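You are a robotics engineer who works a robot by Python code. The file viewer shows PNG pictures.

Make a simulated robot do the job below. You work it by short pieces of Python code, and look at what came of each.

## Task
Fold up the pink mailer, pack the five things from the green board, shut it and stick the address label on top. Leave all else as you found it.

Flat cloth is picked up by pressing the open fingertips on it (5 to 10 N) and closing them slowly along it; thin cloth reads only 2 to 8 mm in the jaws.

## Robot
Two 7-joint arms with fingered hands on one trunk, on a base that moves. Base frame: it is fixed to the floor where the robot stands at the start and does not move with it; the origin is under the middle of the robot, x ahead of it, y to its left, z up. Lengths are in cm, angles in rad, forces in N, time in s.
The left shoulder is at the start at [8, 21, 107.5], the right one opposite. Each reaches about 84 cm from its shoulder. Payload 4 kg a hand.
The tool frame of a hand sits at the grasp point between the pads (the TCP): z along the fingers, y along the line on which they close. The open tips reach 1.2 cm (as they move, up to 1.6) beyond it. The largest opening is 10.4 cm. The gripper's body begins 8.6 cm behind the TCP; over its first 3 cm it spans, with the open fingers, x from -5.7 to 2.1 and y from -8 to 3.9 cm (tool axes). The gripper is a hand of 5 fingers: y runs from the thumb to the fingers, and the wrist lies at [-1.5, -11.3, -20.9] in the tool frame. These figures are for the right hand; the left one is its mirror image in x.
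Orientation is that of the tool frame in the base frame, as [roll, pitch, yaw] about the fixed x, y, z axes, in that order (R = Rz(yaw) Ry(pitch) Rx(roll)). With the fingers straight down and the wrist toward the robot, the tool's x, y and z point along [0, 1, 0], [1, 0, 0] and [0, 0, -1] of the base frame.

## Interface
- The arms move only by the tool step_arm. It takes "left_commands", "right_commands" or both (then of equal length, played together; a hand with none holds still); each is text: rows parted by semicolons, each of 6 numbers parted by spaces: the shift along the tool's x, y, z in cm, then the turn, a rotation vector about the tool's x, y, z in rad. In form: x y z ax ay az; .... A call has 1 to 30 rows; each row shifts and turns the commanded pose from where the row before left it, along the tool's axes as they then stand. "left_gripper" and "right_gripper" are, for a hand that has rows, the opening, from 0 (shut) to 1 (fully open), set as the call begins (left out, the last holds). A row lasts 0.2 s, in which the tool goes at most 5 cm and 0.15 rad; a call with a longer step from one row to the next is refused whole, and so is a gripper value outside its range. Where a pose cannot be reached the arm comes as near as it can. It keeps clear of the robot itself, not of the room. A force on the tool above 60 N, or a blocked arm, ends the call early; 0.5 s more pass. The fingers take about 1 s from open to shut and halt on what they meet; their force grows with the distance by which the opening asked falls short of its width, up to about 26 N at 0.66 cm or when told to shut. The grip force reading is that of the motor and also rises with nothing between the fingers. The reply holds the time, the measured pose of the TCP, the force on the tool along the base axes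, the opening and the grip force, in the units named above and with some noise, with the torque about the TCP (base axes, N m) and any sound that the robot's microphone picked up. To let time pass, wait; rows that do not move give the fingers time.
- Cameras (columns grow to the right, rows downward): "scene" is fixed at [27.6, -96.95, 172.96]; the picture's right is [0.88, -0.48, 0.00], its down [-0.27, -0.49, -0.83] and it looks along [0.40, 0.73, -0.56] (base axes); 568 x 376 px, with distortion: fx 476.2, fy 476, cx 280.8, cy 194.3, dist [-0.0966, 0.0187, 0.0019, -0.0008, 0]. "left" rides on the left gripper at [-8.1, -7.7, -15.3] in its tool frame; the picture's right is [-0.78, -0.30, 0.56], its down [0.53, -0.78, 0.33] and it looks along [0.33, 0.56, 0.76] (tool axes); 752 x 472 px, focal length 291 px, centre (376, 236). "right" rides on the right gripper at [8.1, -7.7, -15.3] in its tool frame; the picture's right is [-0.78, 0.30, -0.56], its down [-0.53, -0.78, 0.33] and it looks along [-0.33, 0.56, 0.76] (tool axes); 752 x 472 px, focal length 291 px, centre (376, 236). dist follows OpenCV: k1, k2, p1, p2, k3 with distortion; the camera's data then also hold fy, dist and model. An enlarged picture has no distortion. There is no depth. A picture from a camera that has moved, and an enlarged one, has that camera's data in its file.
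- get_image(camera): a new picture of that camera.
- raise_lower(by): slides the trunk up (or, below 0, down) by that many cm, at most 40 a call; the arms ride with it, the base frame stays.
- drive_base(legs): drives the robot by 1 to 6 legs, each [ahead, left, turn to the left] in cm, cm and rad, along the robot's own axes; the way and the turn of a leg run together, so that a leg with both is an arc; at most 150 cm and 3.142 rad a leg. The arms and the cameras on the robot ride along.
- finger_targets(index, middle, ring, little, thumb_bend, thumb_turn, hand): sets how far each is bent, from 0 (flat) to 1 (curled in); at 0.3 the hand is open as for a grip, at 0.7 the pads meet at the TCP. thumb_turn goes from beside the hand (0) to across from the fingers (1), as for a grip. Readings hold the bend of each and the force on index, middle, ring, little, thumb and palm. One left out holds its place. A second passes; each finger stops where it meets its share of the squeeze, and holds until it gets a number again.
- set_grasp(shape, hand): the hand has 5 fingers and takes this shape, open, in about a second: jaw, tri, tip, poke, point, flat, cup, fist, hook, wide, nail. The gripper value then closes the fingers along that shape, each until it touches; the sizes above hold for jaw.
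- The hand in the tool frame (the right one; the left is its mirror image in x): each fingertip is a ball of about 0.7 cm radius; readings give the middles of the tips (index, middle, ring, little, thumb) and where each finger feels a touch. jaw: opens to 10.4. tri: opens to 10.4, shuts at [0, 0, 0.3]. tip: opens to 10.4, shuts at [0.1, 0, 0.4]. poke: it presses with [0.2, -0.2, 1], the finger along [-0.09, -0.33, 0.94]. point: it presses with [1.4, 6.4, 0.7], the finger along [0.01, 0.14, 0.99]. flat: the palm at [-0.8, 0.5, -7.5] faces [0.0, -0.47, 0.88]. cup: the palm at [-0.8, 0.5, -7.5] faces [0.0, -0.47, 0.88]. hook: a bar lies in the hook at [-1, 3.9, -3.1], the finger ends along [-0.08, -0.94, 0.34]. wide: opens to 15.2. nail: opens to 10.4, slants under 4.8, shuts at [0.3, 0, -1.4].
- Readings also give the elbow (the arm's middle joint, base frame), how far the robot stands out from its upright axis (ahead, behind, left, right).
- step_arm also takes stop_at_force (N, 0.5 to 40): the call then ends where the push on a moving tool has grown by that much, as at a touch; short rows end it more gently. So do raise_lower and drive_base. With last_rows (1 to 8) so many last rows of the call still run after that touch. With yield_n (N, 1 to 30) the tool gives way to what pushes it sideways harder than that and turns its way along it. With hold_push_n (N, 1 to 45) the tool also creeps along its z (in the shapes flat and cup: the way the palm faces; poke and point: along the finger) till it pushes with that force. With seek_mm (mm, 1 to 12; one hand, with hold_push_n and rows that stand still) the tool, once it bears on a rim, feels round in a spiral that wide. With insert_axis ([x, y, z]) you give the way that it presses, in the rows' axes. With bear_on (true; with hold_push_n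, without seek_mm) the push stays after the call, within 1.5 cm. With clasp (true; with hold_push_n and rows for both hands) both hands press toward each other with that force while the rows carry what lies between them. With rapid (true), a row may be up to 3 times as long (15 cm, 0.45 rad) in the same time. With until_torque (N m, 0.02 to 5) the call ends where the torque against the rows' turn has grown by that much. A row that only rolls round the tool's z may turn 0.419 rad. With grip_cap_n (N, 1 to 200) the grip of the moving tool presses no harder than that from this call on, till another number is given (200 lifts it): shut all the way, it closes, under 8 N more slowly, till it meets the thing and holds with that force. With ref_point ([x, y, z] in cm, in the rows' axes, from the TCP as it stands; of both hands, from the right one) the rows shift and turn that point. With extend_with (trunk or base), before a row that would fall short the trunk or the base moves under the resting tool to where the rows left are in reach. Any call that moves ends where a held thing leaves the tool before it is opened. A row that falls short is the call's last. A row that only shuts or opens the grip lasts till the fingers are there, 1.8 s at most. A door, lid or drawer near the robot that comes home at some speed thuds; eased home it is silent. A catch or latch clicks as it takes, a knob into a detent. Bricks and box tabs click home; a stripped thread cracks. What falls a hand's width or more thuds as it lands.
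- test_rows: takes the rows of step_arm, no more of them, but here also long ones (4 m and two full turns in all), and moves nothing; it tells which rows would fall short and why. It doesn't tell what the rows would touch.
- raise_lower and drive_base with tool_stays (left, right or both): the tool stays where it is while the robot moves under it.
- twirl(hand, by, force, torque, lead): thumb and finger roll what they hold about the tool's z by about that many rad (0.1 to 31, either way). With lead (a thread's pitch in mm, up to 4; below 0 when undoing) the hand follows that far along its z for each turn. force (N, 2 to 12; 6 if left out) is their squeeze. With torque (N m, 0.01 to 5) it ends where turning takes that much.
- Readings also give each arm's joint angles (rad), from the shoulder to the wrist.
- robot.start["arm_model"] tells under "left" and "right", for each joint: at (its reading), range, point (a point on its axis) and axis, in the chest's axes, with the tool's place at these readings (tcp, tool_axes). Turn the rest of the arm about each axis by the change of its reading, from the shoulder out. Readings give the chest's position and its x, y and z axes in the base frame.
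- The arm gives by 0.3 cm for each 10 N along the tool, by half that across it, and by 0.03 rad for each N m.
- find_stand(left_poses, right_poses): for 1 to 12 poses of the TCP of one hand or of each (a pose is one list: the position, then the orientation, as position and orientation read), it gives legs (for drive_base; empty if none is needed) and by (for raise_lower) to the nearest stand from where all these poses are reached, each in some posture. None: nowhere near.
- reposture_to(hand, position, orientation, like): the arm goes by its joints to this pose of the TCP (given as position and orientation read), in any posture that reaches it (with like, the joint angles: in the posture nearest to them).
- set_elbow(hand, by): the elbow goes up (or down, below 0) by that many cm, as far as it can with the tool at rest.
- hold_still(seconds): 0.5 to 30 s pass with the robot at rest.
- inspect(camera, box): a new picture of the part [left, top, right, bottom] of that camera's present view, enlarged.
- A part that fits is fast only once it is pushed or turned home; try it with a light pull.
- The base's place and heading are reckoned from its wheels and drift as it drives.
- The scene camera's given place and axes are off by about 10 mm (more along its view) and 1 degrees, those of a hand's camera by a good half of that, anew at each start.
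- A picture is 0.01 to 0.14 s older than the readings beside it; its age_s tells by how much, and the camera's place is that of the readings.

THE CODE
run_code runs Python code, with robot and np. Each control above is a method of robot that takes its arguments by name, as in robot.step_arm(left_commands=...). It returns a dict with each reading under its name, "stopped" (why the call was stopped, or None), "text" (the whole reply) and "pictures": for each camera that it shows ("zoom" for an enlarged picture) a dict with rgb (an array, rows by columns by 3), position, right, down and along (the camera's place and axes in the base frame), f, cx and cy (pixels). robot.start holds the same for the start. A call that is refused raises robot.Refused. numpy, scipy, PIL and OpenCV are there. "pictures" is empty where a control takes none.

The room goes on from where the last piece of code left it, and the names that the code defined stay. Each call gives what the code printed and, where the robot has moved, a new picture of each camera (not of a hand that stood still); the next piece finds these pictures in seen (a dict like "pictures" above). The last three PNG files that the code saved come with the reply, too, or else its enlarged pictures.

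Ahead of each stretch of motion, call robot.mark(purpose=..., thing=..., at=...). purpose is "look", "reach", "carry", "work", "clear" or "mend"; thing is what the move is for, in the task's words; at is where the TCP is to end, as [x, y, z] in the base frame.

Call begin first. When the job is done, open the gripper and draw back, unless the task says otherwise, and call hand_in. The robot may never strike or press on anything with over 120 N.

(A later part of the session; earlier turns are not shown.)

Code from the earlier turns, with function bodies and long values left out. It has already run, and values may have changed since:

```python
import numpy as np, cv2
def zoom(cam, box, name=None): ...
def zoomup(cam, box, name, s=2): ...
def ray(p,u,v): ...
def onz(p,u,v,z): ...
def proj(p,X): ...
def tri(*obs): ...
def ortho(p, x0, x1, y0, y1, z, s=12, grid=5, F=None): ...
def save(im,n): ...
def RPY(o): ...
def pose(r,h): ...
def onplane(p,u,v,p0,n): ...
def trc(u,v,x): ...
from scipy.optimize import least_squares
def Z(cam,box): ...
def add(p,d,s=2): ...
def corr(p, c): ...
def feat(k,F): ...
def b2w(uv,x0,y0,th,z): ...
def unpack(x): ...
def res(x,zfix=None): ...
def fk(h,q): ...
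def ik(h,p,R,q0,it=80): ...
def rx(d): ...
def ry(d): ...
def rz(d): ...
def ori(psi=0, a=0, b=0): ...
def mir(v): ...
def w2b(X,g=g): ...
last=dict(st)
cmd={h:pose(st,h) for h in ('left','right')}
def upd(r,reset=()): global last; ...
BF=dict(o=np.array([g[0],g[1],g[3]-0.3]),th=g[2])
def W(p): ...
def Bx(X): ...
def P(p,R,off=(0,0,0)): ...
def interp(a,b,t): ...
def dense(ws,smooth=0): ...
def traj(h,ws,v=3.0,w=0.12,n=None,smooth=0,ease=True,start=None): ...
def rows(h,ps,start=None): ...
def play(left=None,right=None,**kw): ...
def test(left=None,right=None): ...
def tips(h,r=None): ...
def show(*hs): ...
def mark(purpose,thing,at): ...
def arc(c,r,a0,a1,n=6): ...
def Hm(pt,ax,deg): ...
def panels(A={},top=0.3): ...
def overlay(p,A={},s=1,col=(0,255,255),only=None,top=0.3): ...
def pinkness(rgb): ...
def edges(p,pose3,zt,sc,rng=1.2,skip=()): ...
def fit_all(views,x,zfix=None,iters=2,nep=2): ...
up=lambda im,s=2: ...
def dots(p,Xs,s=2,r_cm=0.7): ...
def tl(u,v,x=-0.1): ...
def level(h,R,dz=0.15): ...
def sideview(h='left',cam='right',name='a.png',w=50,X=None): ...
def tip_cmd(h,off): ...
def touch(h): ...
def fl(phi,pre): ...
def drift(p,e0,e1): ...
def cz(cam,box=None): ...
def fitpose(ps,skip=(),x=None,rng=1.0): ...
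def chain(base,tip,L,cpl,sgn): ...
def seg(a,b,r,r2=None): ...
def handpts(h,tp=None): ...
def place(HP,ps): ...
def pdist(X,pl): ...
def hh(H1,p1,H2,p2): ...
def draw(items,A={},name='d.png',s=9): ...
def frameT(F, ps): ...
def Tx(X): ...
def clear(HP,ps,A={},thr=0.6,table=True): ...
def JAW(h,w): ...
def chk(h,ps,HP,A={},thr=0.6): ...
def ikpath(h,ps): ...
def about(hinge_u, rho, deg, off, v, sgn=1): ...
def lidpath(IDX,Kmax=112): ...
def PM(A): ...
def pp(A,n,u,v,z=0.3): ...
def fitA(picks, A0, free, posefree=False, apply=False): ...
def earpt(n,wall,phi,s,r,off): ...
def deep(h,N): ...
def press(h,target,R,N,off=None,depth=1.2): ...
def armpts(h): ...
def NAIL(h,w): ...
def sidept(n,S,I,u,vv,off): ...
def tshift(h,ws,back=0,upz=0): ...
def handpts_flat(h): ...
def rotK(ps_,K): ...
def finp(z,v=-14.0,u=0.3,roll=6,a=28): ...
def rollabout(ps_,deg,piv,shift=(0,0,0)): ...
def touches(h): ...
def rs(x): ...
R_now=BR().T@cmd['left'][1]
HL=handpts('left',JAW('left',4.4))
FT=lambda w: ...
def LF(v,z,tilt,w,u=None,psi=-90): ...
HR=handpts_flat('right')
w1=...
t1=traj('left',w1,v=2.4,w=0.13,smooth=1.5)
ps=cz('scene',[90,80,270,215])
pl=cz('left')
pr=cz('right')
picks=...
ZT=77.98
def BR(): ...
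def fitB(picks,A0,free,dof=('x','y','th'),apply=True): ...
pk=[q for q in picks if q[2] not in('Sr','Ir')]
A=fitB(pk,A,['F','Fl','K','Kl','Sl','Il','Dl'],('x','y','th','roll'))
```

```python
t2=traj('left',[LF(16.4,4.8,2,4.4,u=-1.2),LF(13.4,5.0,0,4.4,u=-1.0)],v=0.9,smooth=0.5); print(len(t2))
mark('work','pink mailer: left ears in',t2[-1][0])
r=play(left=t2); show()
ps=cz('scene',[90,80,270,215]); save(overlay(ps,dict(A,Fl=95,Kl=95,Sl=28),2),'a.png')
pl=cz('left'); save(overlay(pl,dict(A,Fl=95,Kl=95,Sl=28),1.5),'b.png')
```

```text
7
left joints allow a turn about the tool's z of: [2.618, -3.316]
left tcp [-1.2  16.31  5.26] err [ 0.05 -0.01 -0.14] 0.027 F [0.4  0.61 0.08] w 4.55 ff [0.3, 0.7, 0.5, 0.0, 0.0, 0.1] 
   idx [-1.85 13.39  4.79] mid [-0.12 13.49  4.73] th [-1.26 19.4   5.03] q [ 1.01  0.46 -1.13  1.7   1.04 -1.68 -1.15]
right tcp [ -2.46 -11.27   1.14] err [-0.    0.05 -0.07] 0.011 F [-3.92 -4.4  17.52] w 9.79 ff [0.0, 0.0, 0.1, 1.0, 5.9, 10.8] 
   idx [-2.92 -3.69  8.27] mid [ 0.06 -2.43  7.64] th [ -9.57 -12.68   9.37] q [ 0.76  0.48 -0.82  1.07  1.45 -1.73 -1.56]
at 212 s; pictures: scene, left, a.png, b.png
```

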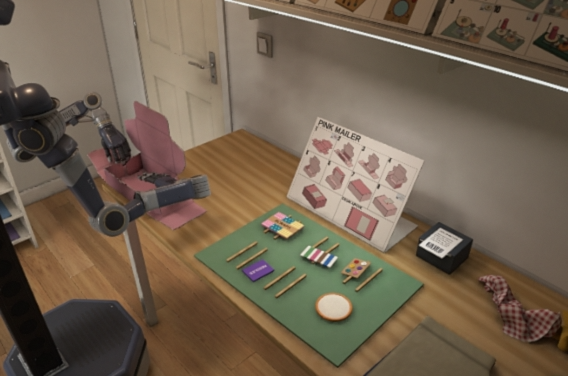

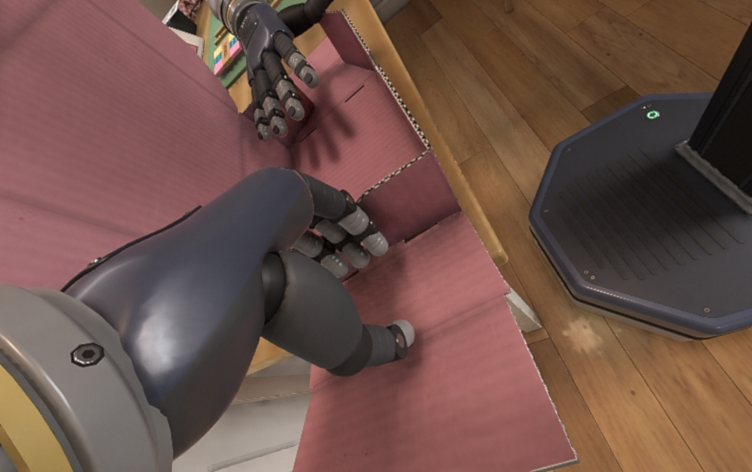

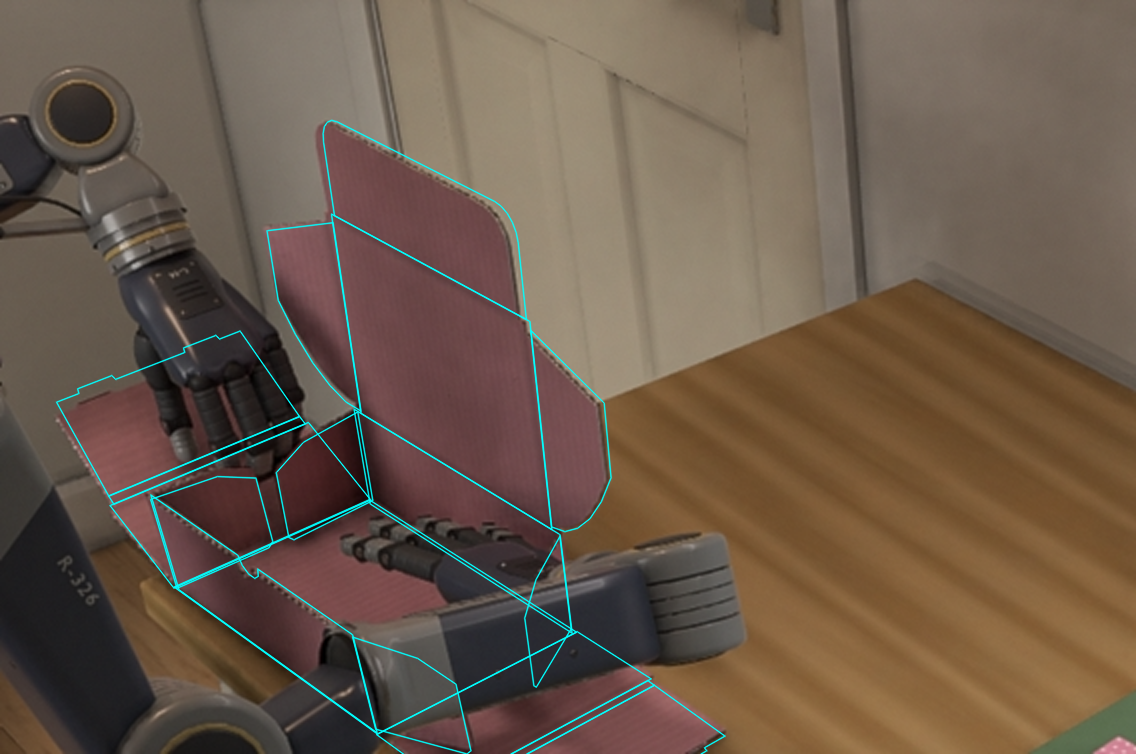

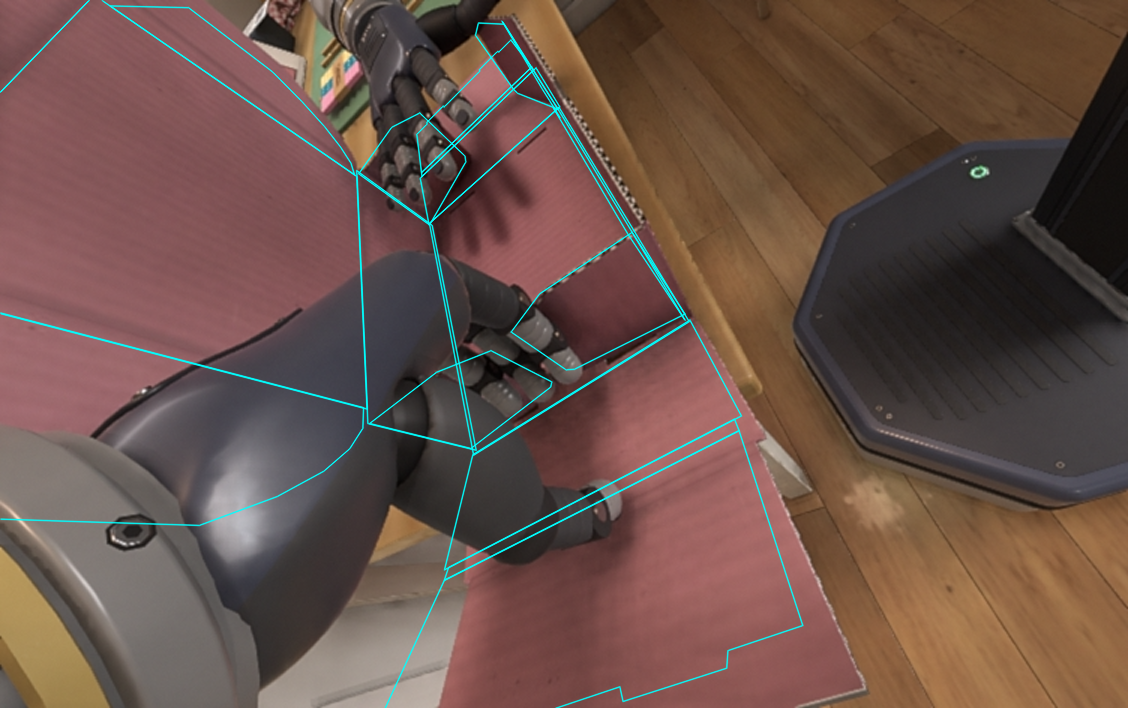

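```python
picks=[(pl,1.5,'Fl',-15.08,11.55,643,226),(pl,1.5,'Il',-7.04,27.59,866,692),(pl,1.5,'Sl',-7.72,19.5,765,440),(pl,1.5,'Sl',-7.72,11.85,693,318),(pl,1.5,'Fl',-14.74,16.18,540,294),
(ps,2,'Il',-7.04,27.59,55,420),(ps,2,'Dl',27.11,17.44,265,229),(ps,2,'L',30.16,10.7,328,213),(ps,2,'Fl',-15.08,11.55,151,496),(ps,2,'Kl',15.08,11.55,355,411),(ps,2,'Dr',27.11,-17.44,600,398)]
A=fitB(picks,dict(A,Fl=95,Kl=95,Sl=24),['F','Fl','K','Sl','Il'],('x','y','th','roll'))
save(overlay(pl,A,1.5),'b.png')
cmd['left']=pose(last,'left'); u0=-1.3; wv=6.3
def onI(S,I,rho,off=0.86): return sidept('l',S,I,u0,20.2+rho,off)[1:]
HL6=handpts('left',JAW('left',wv))
go=[LF(13.6,9.6,0,wv),LF(19,13.0,4,wv),LF(27.5,12.0,28,wv),LF(29.3,7.5,45,wv),LF(27.6,4.9,45,wv)]
arc_=[(20,14),(35,15),(50,16),(65,18),(80,20),(90,22)]
up_=[LF(*onI(S,I,4.6),45,wv) for S,I in arc_]
ov=[LF(*onI(91,I,4.5),t,wv) for I,t in ((35,45),(50,44),(65,43),(80,41),(92,39))]
ta=traj('left',go,v=2.4,w=0.12,smooth=1.5); tb=traj('left',up_,v=1.7,start=ta[-1],smooth=0.7); tc=traj('left',ov,v=0.8,start=tb[-1],smooth=0.5)
print(len(ta),len(tb),len(tc)); chk('left',ta,HL6,A,0.6); ikpath('left',ta+tb+tc); test(left=ta+tb+tc)
for (S,I),p_ in zip(arc_,up_): print(S,clear(HL6,p_,dict(A,Sl=S,Il=I,Fl=90,Kl=90),0.4))
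for I,p_ in zip((35,50,65,80,92),ov): print(I,clear(HL6,p_,dict(A,Sl=91,Il=I,Fl=90,Kl=90),0.4),hh(HL6,p_,HR,pose(last,'right')))
```

```text
{'F': 86.7, 'Fl': 95.5, 'K': 89.8, 'Sl': 17.5, 'Il': 16.6} {'x': -0.08, 'y': 0.14, 'th': 0.02, 'roll': 0.22} res [0.36 0.2  0.16 0.21 0.05 0.32 0.04 0.06 0.35 0.16 0.33]
14 13 9
0 {'Fl-midtip': 0.5, 'Fl-idx': 0.1, 'Fl-idxtip': 0.1, 'Fl-mid': 0.5, 'Kl-littip': 0.5, 'Kl-ring': 0.4, 'Kl-ringtip': 0.2}
left 0.5 0.6 0.7 0.6 0.6 0.5 0.4 0.4 0.4 0.3 0.2 0.1 0.1 0.1 0.2 0.2 0.2 0.2 0.3 0.3 0.3 0.3 0.3 0.4 0.4 0.4 0.4 0.4 0.4 0.4 0.4 0.5 0.5 0.5 0.5 0.5 [ 1.25  0.35 -1.25  1.45  1.63 -1.51 -1.56]
left_commands every row is in reach
left fingertips at the last pose, as now bent (base frame): [[50.1, 59.7, 86.8], [51.7, 60.2, 86.8], [53.2, 60.8, 87.2], [54.6, 61.8, 88.3], [49.3, 64.5, 83.3]]
20 {'Il-ring': -0.4, 'Il-lit': -0.7, 'Il-idx': -0.6, 'Il-idxtip': -0.6, 'Il-littip': -0.7, 'Il-midtip': -0.7, 'Il-ringtip': -0.8, 'Il-mid': -0.4}
35 {'Il-ring': -0.9, 'Il-lit': 0.1, 'Il-idx': -0.8, 'Il-idxtip': -0.7, 'Il-littip': -0.1, 'Il-midtip': -0.8, 'Il-ringtip': -0.9, 'Il-mid': -0.8}
50 {'Il-ring': -0.3, 'Il-idx': -0.3, 'Il-idxtip': -0.2, 'Il-midtip': -0.5, 'Il-ringtip': -0.3, 'Il-mid': -0.6}
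65 {'Il-ring': 0.3, 'Il-idx': 0.3, 'Il-idxtip': -0.0, 'Il-midtip': -0.0, 'Il-ringtip': 0.1, 'Il-mid': -0.0}
80 {'Il-midtip': -0.0, 'Il-idxtip': -0.0, 'Il-ringtip': 0.3}
90 {'Il-midtip': -0.0, 'Il-idxtip': -0.0, 'Il-ringtip': 0.3}
35 {'Il-midtip': -0.0, 'Il-idxtip': -0.0, 'Il-ringtip': 0.4} (11.6, np.str_('midtip'), np.str_('midtip'))
50 {'Il-midtip': -0.0, 'Il-idxtip': -0.0, 'Il-ringtip': 0.4} (10.3, np.str_('midtip'), np.str_('midtip'))
65 {'Il-midtip': -0.0, 'Il-idxtip': -0.0, 'Il-ringtip': 0.4} (9.2, np.str_('midtip'), np.str_('midtip'))
80 {'Fl-thtip': 0.4, 'Sl-thtip': 0.2, 'Il-midtip': -0.0, 'Il-idxtip': -0.0, 'Il-ringtip': 0.4} (8.3, np.str_('midtip'), np.str_('midtip'))
92 {'Fl-thtip': 0.3, 'Sl-thtip': 0.0, 'Il-midtip': -0.0, 'Il-idxtip': -0.0, 'Il-ringtip': 0.3} (7.8, np.str_('midtip'), np.str_('midtip'))
at 212 s; pictures: scene, b.png
```

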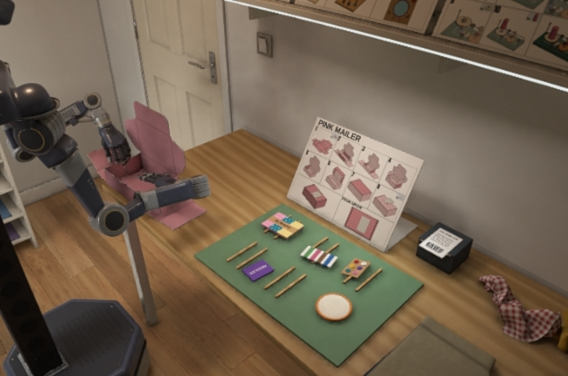

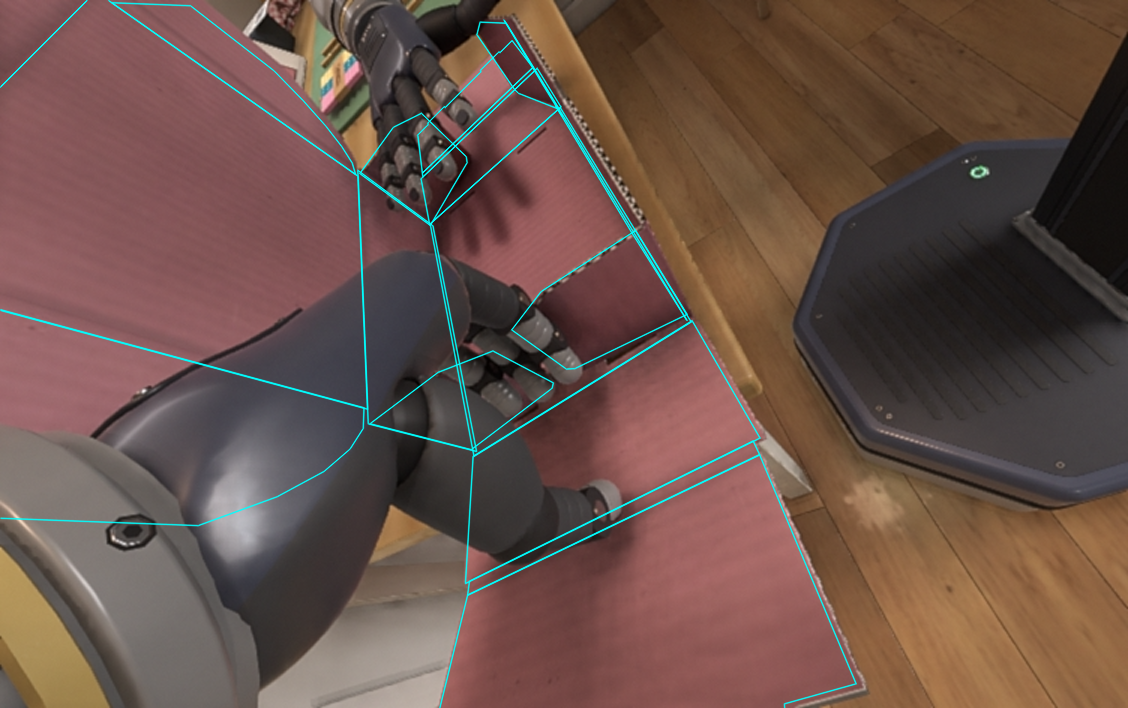

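```python
go=[LF(13.6,9.6,0,wv),LF(19,12.0,4,wv),LF(27.0,11.0,26,wv),LF(28.6,7.0,44,wv),LF(27.3,4.6,45,wv)]
up_=[LF(25.3,4.7,45,wv)]+[LF(*onI(S,I,4.6),45,wv) for S,I in arc_[1:]]
ta=traj('left',go,v=2.4,w=0.12,smooth=1.5); tb=traj('left',up_,v=1.5,start=ta[-1],smooth=0.7); chk('left',ta,HL6,A,0.6)
mark('reach','pink mailer: left side wall',ta[-1][0])
r=play(left=ta[:4]); r=play(left=ta[4:],left_gripper=wv/10.4); show('left')
mark('work','pink mailer: left side wall up',tb[-1][0])
r=play(left=tb); show()
A.update(Sl=90,Il=22,Fl=90,Kl=90)
ps=cz('scene',[90,80,270,215]); save(overlay(ps,A,2),'a.png')
pl=cz('left'); save(overlay(pl,A,1.5),'b.png')
pr=cz('right'); save(overlay(pr,A,1.5),'c.png')
```

```text
0 {'Fl-midtip': 0.6, 'Fl-idx': 0.2, 'Fl-idxtip': 0.2, 'Fl-mid': 0.5, 'Kl-littip': 0.5, 'Kl-ring': 0.4, 'Kl-ringtip': 0.3}
left joints allow a turn about the tool's z of: [2.618, -3.316]
left joints allow a turn about the tool's z of: [1.047, -4.712]
left tcp [-1.54 30.25  2.12] err [ 0.01 -0.07 -0.02] 0.008 F [ 0.14 -0.59 -0.78] w 6.1 ff [0.0, 0.0, 0.0, 0.0, 0.1, 0.0] 
   idx [-2.12 27.28  4.54] mid [-0.45 27.19  4.6 ] th [-1.5  32.91 -0.99] q [ 1.25  0.68 -1.09  0.8   1.87 -1.92 -2.01]
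STOP: stopped in row 13 (right hand): the held thing left the tool; the commanded pose is now the measured one
left joints allow a turn about the tool's z of: [1.745, -2.443]|stopped in row 13 (right hand): the held thing left the tool; the commanded pose is now the measured one
left tcp [-1.58 18.17 10.36] err [0. 0. 0.] 0.000 F [-0.46  0.87 -0.33] w 6.24 ff [0.1, 0.6, 0.0, 0.0, 0.0, 0.0] 
   idx [-2.16 15.21 12.79] mid [-0.48 15.13 12.78] th [-1.55 20.82  7.24] q [ 1.34  0.46 -1.16  1.4   1.82 -1.72 -1.58]
right tcp [ -2.34 -11.     0.72] err [ 0.04  0.45 -0.49] 0.021 F [ 0.4  -2.03 13.37] w 9.57 ff [0.0, 0.0, 0.0, 0.1, 0.1, 12.9] 
   idx [-2.86 -3.36  7.78] mid [ 0.13 -2.11  7.17] th [ -9.09 -12.17  10.28] q [ 0.76  0.48 -0.82  1.07  1.45 -1.72 -1.57]
at 219 s; pictures: scene, right, left, a.png, b.png, c.png
```

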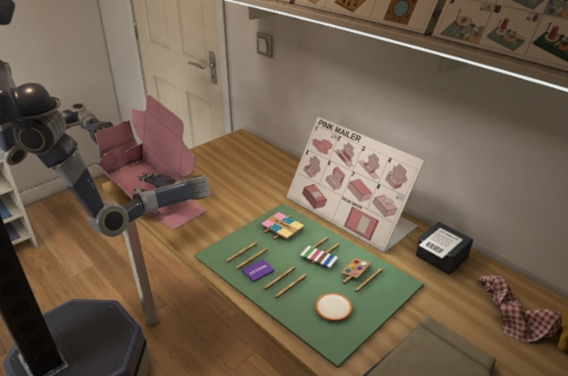

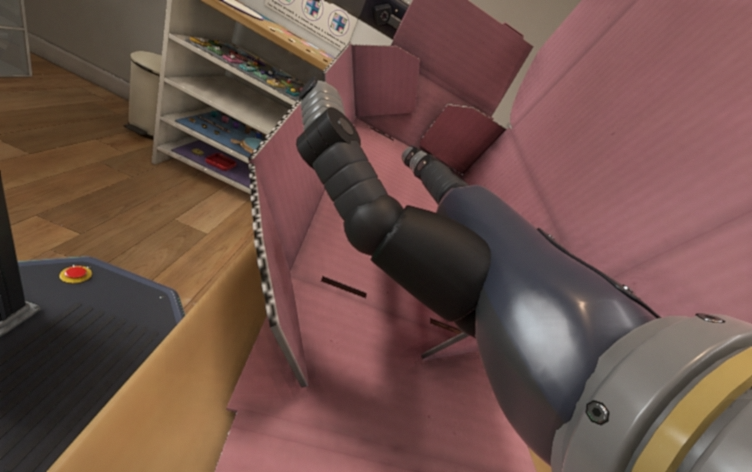

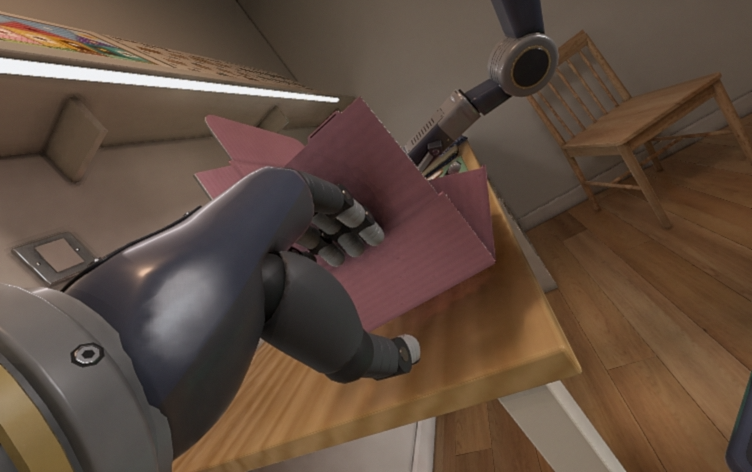

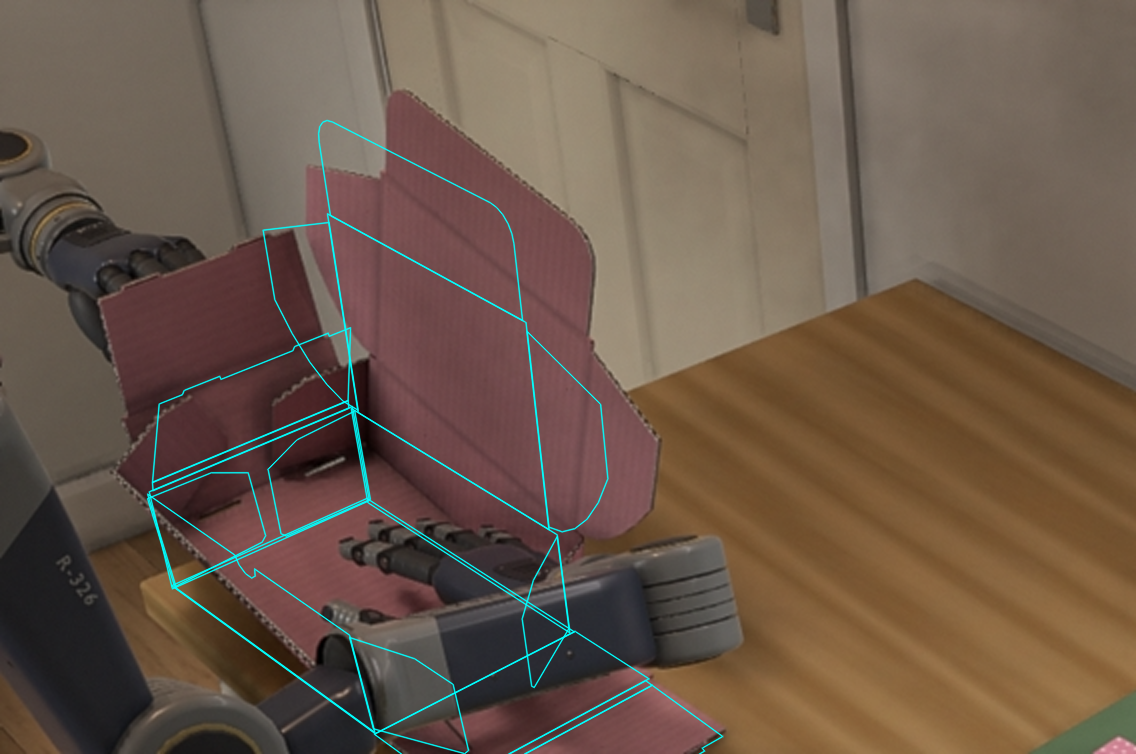

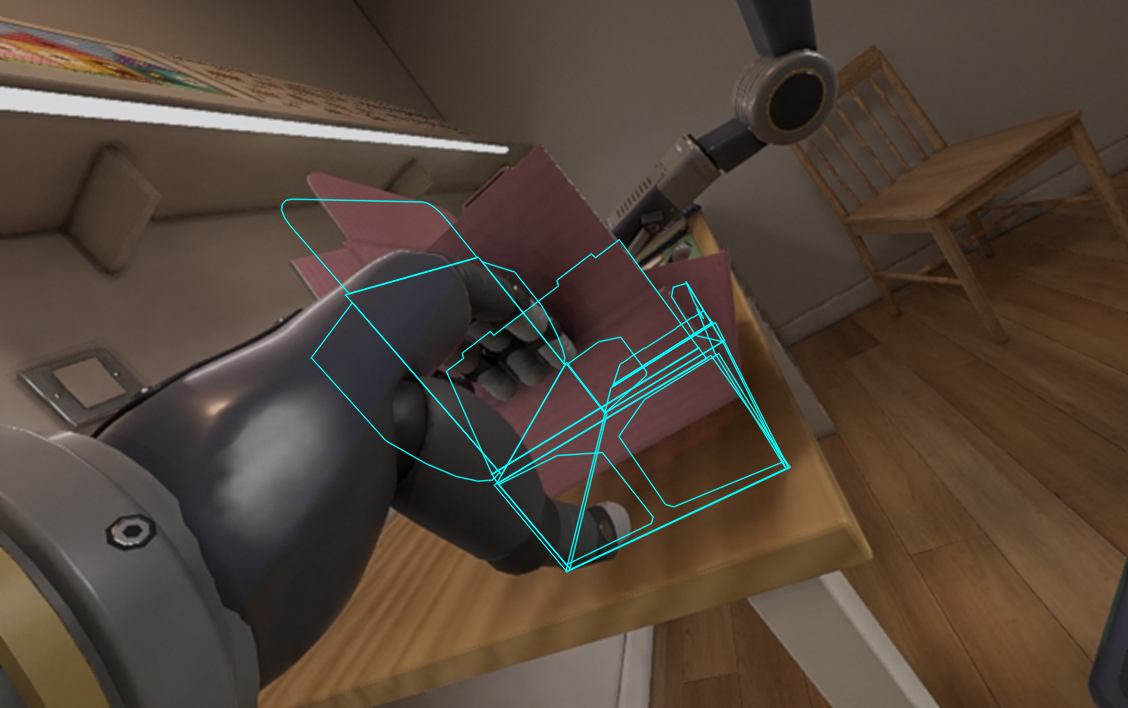

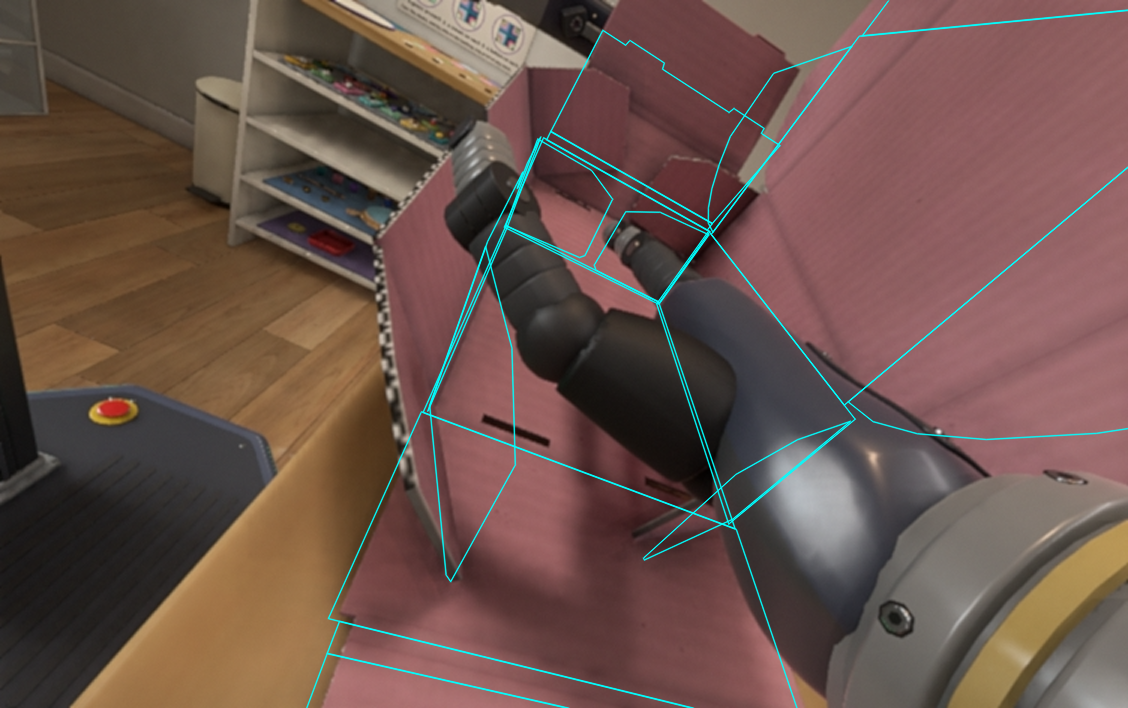

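```python
picks=[(ps,2,'Il',-7.04,27.59,98,299),(ps,2,'Il',7.04,27.59,293,231),(ps,2,'Dl',27.11,17.44,308,167),(ps,2,'L',30.16,10.7,381,176),(ps,2,'Dr',27.11,-17.44,658,438),(ps,2,'Fl',-15.08,11.55,115,472),(ps,2,'Kl',15.08,11.55,367,357),(ps,2,'Fl',-14.74,16.18,163,407),(ps,2,'Kl',14.74,16.18,305,375),
(pl,1.5,'Il',-7.04,27.59,541,146),(pl,1.5,'Sl',-7.72,19.5,660,289),(pl,1.5,'Sl',-7.72,11.85,741,392),(pl,1.5,'Fl',-15.08,11.55,728,252),
(pr,1.5,'Fl',-15.08,11.55,527,68),(pr,1.5,'Il',7.04,27.59,799,68),(pr,1.5,'Fr',-15.08,-11.55,377,240),(pr,1.5,'Fr',-8.1,-18.6,456,578),(pr,1.5,'Kr',8.1,-18.6,633,537),(pr,1.5,'Kl',15.08,11.55,765,193),(pr,1.5,'Fr',-7.92,-11.55,437,403)]
BF['roll']=9
A=fitB(picks,dict(A,F=68,K=82,Sl=50,Il=17,Fl=80,Kl=80),['F','Fl','K','Kl','Sl','Il','Fr','Kr'],('x','y','th','roll'))
A['Sr']=BF['roll']; print(BF,Tx(BF['o']))
save(overlay(ps,A,2),'a.png');save(overlay(pl,A,1.5),'b.png');save(overlay(pr,A,1.5),'c.png'); show(); print(touches('right'),touches('left'))
```

```text
{'F': 64.8, 'Fl': 75.5, 'K': 86.2, 'Kl': 83.1, 'Sl': 62.5, 'Il': 9.7, 'Fr': 26.2, 'Kr': 65.8} {'x': 0.18, 'y': -0.17, 'th': 0.03, 'roll': 4.53} res [0.14 0.1  0.16 0.36 0.26 0.27 0.05 0.7  0.24 0.36 0.19 0.35 0.65 0.32 0.15 0.1  0.14 0.11 0.43 0.36]
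{'o': array([54.63, 53.37, 80.75]), 'th': np.float64(0.3017487787240095), 'roll': np.float64(13.52585876583326), 'pitch': 0.0} [-10.53  12.62   2.77]
left tcp [-1.75 19.51  4.03] err [0. 0. 0.] 0.000 F [-0.46  0.78 -0.5 ] w 6.24 ff [0.1, 0.6, 0.0, 0.0, 0.0, 0.0] 
   idx [-2.34 17.11  7.01] mid [-0.66 17.03  7.02] th [-1.72 21.47  0.43] q [ 1.34  0.46 -1.16  1.4   1.82 -1.72 -1.58]
right tcp [ -2.53 -11.02   0.56] err [ 0.04  0.34 -0.58] 0.021 F [ 0.4   0.75 13.5 ] w 9.57 ff [0.0, 0.0, 0.0, 0.1, 0.1, 12.9] 
   idx [-3.04 -2.09  5.91] mid [-0.05 -0.99  5.06] th [ -9.28 -10.2   10.16] q [ 0.76  0.48 -0.82  1.07  1.45 -1.72 -1.57]
[] [None, array([-0.61, 16.65,  8.98]), None, None, None]
at 219 s; pictures: a.png, b.png, c.png
```

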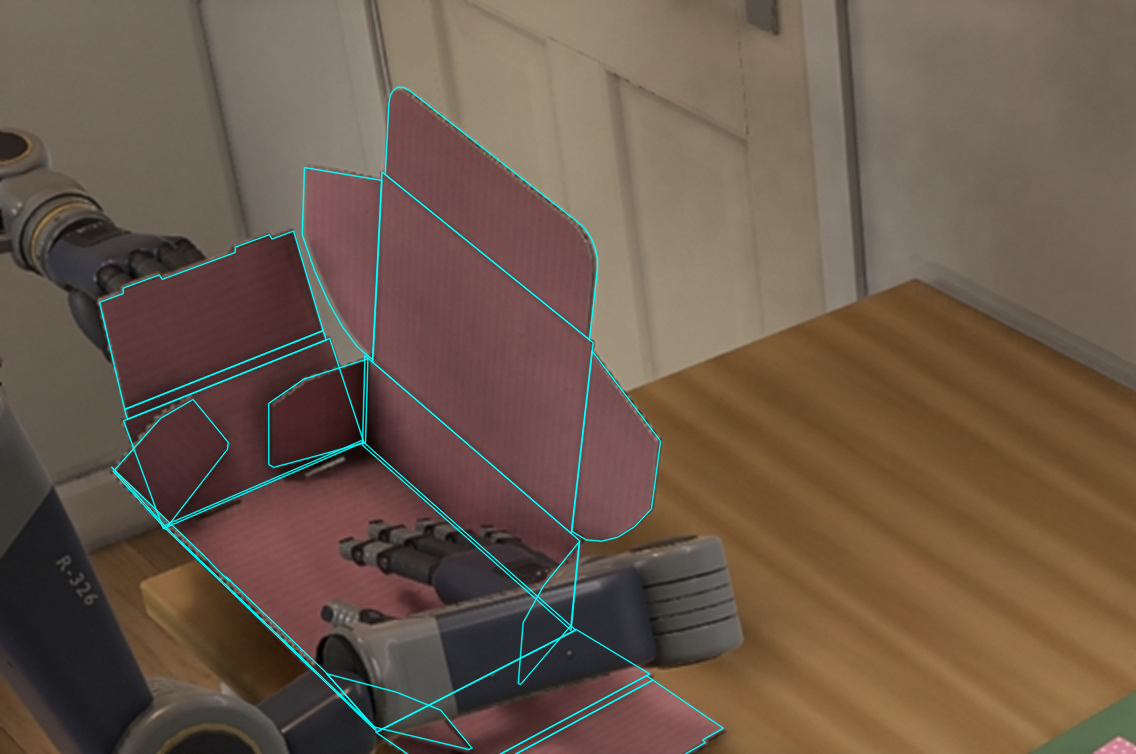

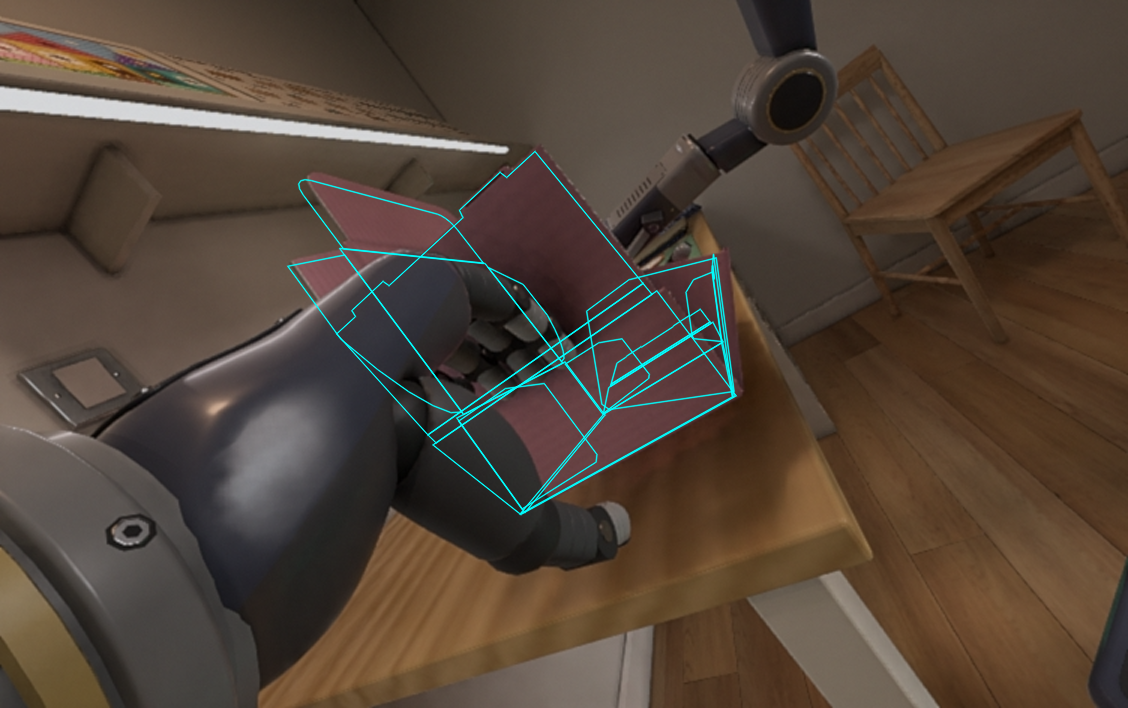

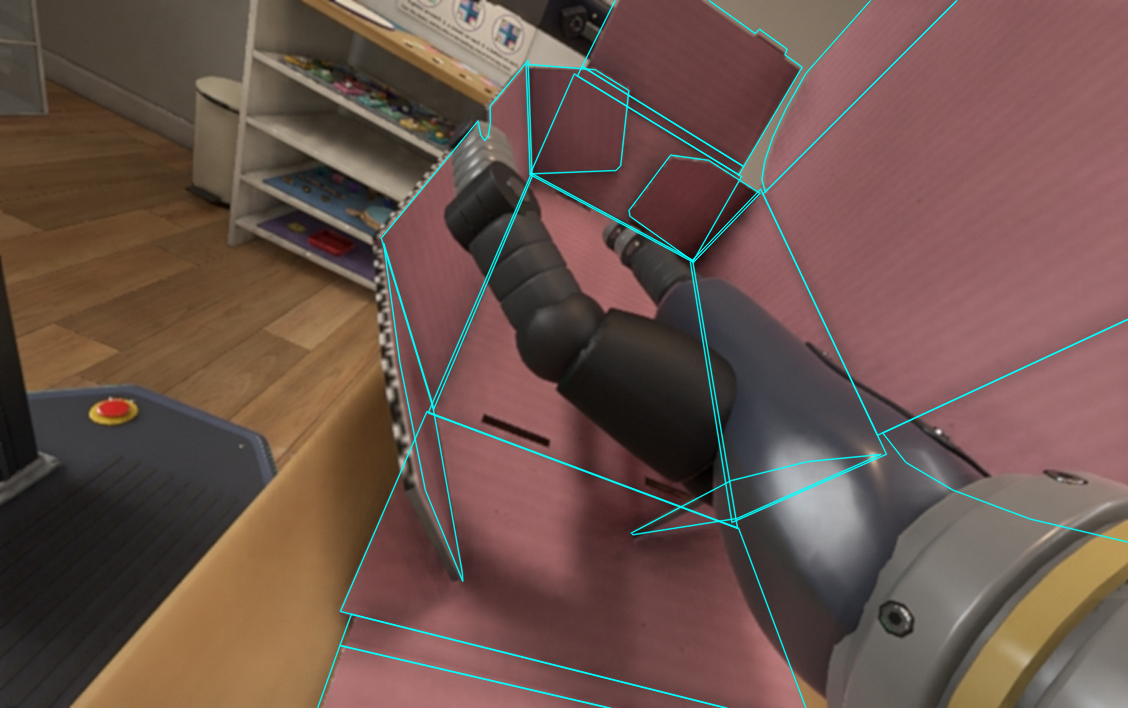

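```python
c0=W(pp(A,'Kr',14.74,-16.18,0.15))
B_tip={k:(v.copy() if hasattr(v,'copy') else v) for k,v in BF.items()}
def flatten():
    hinge=W([0,-11.85,0]); BF['roll']=0.0; BF['pitch']=0.0; BF['o']=hinge-BR()@[0,-11.85,0]; BF['o'][2]=ZT
flatten(); print(BF,Bx(c0))
p,R=pose(last,'right'); print('hand-local',R.T@(c0-p))
F=np.array(last['right_ft_force']); T=np.array(last['right_wrist_torque'])*100; r0=np.cross(F,T)/(F@F); Fb=F@BR(); X=Bx(p+r0); print('contact',X+Fb*(7.0-X[2])/Fb[2])
c1=pp({'K':89,'Kr':104},'Kr',14.74,-16.18,0.15); print(c1)
d=c1-Bx(c0); print(d); show()
tgt=(p+BR()@[max(d[0],-0.6),d[1],d[2]-0.1],R); cmd['right']=(p,R)
tr=traj('right',[tgt],v=0.6); print(len(tr)); test(right=tr)
HRn=handpts('right'); print(clear(HRn,tgt,dict(A,Sr=0,K=89,Kr=104),0.5))
```

```text
{'o': array([54.53, 53.68, 77.98]), 'th': np.float64(0.3017487787240095), 'roll': 0.0, 'pitch': 0.0} [  3.9  -15.16   6.92]
hand-local [-4.88 -0.2  -8.46]
contact [  4.   -14.83   7.  ]
[  3.28 -10.43   7.32]
[-0.62  4.73  0.4 ]
left tcp [-1.75 17.7  11.25] err [0. 0. 0.] 0.000 F [-0.46  0.88 -0.3 ] w 6.24 ff [0.1, 0.6, 0.0, 0.0, 0.0, 0.0] 
   idx [-2.34 14.67 13.59] mid [-0.66 14.59 13.58] th [-1.72 20.44  8.21] q [ 1.34  0.46 -1.16  1.4   1.82 -1.72 -1.58]
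right tcp [ -2.53 -11.17   0.74] err [ 0.04  0.47 -0.48] 0.021 F [ 0.4  -2.43 13.3 ] w 9.57 ff [0.0, 0.0, 0.0, 0.1, 0.1, 12.9] 
   idx [-3.04 -3.75  8.03] mid [-0.05 -2.48  7.46] th [ -9.28 -12.62  10.27] q [ 0.76  0.48 -0.82  1.07  1.45 -1.72 -1.57]
10
right_commands every row is in reach
right fingertips at the last pose, as now bent (base frame): [[50.7, 53.6, 85.9], [53.1, 55.6, 85.3], [56.0, 55.6, 84.6], [59.5, 53.8, 83.7], [47.5, 43.2, 88.2]]
{'Kr-palm': -0.6}
at 219 s; pictures: scene
```

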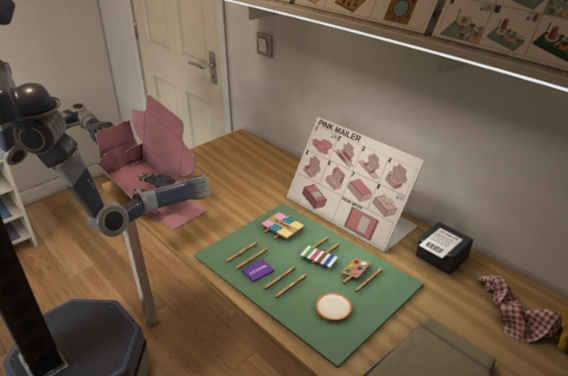

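```python
p,R=cmd['right']
tr=traj('right',[(p+BR()@np.array(d_),R) for d_ in ([-0.3,2.0,0.1],[-0.55,3.5,0.2],[-0.5,4.7,0.2])],v=0.6)
mark('mend','pink mailer: set the box flat and hold the back wall',tr[-1][0])
r=play(right=tr+[tr[-1]],hold_push_n=11,bear_on=True); show(); print(touches('right'),touches('left'))
A.update(Sr=0,K=89,Kr=104,Sl=68)
ps=cz('scene',[90,80,270,215]); save(overlay(ps,A,2),'a.png')
pl=cz('left'); save(overlay(pl,A,1.5),'b.png')
pr=cz('right'); save(overlay(pr,A,1.5),'c.png')
```

```text
right joints allow a turn about the tool's z of: [4.014, -1.745]
left tcp [-1.73 17.73 11.25] err [0.02 0.04 0.  ] 0.000 F [ 0.18  1.93 -0.8 ] w 6.16 ff [0.1, 1.3, 0.0, 0.1, 0.0, 0.0] 
   idx [-2.31 14.71 13.59] mid [-0.65 14.66 13.51] th [-1.7  20.48  8.21] q [ 1.34  0.46 -1.16  1.4   1.82 -1.72 -1.58]
right tcp [-3.07 -6.58  1.25] err [0. 0. 0.] 0.000 F [-1.07 -1.76  8.1 ] w 9.57 ff [0.1, 0.0, 0.1, 0.0, 0.0, 8.0] 
   idx [-3.49  0.84  8.55] mid [-0.51  2.12  7.94] th [-9.68 -8.04 10.87] q [ 0.69  0.41 -0.83  1.16  1.43 -1.65 -1.49]
[] [None, array([-1.02, 14.01, 13.77]), None, None, None]
at 221 s; pictures: scene, right, a.png, b.png, c.png
```

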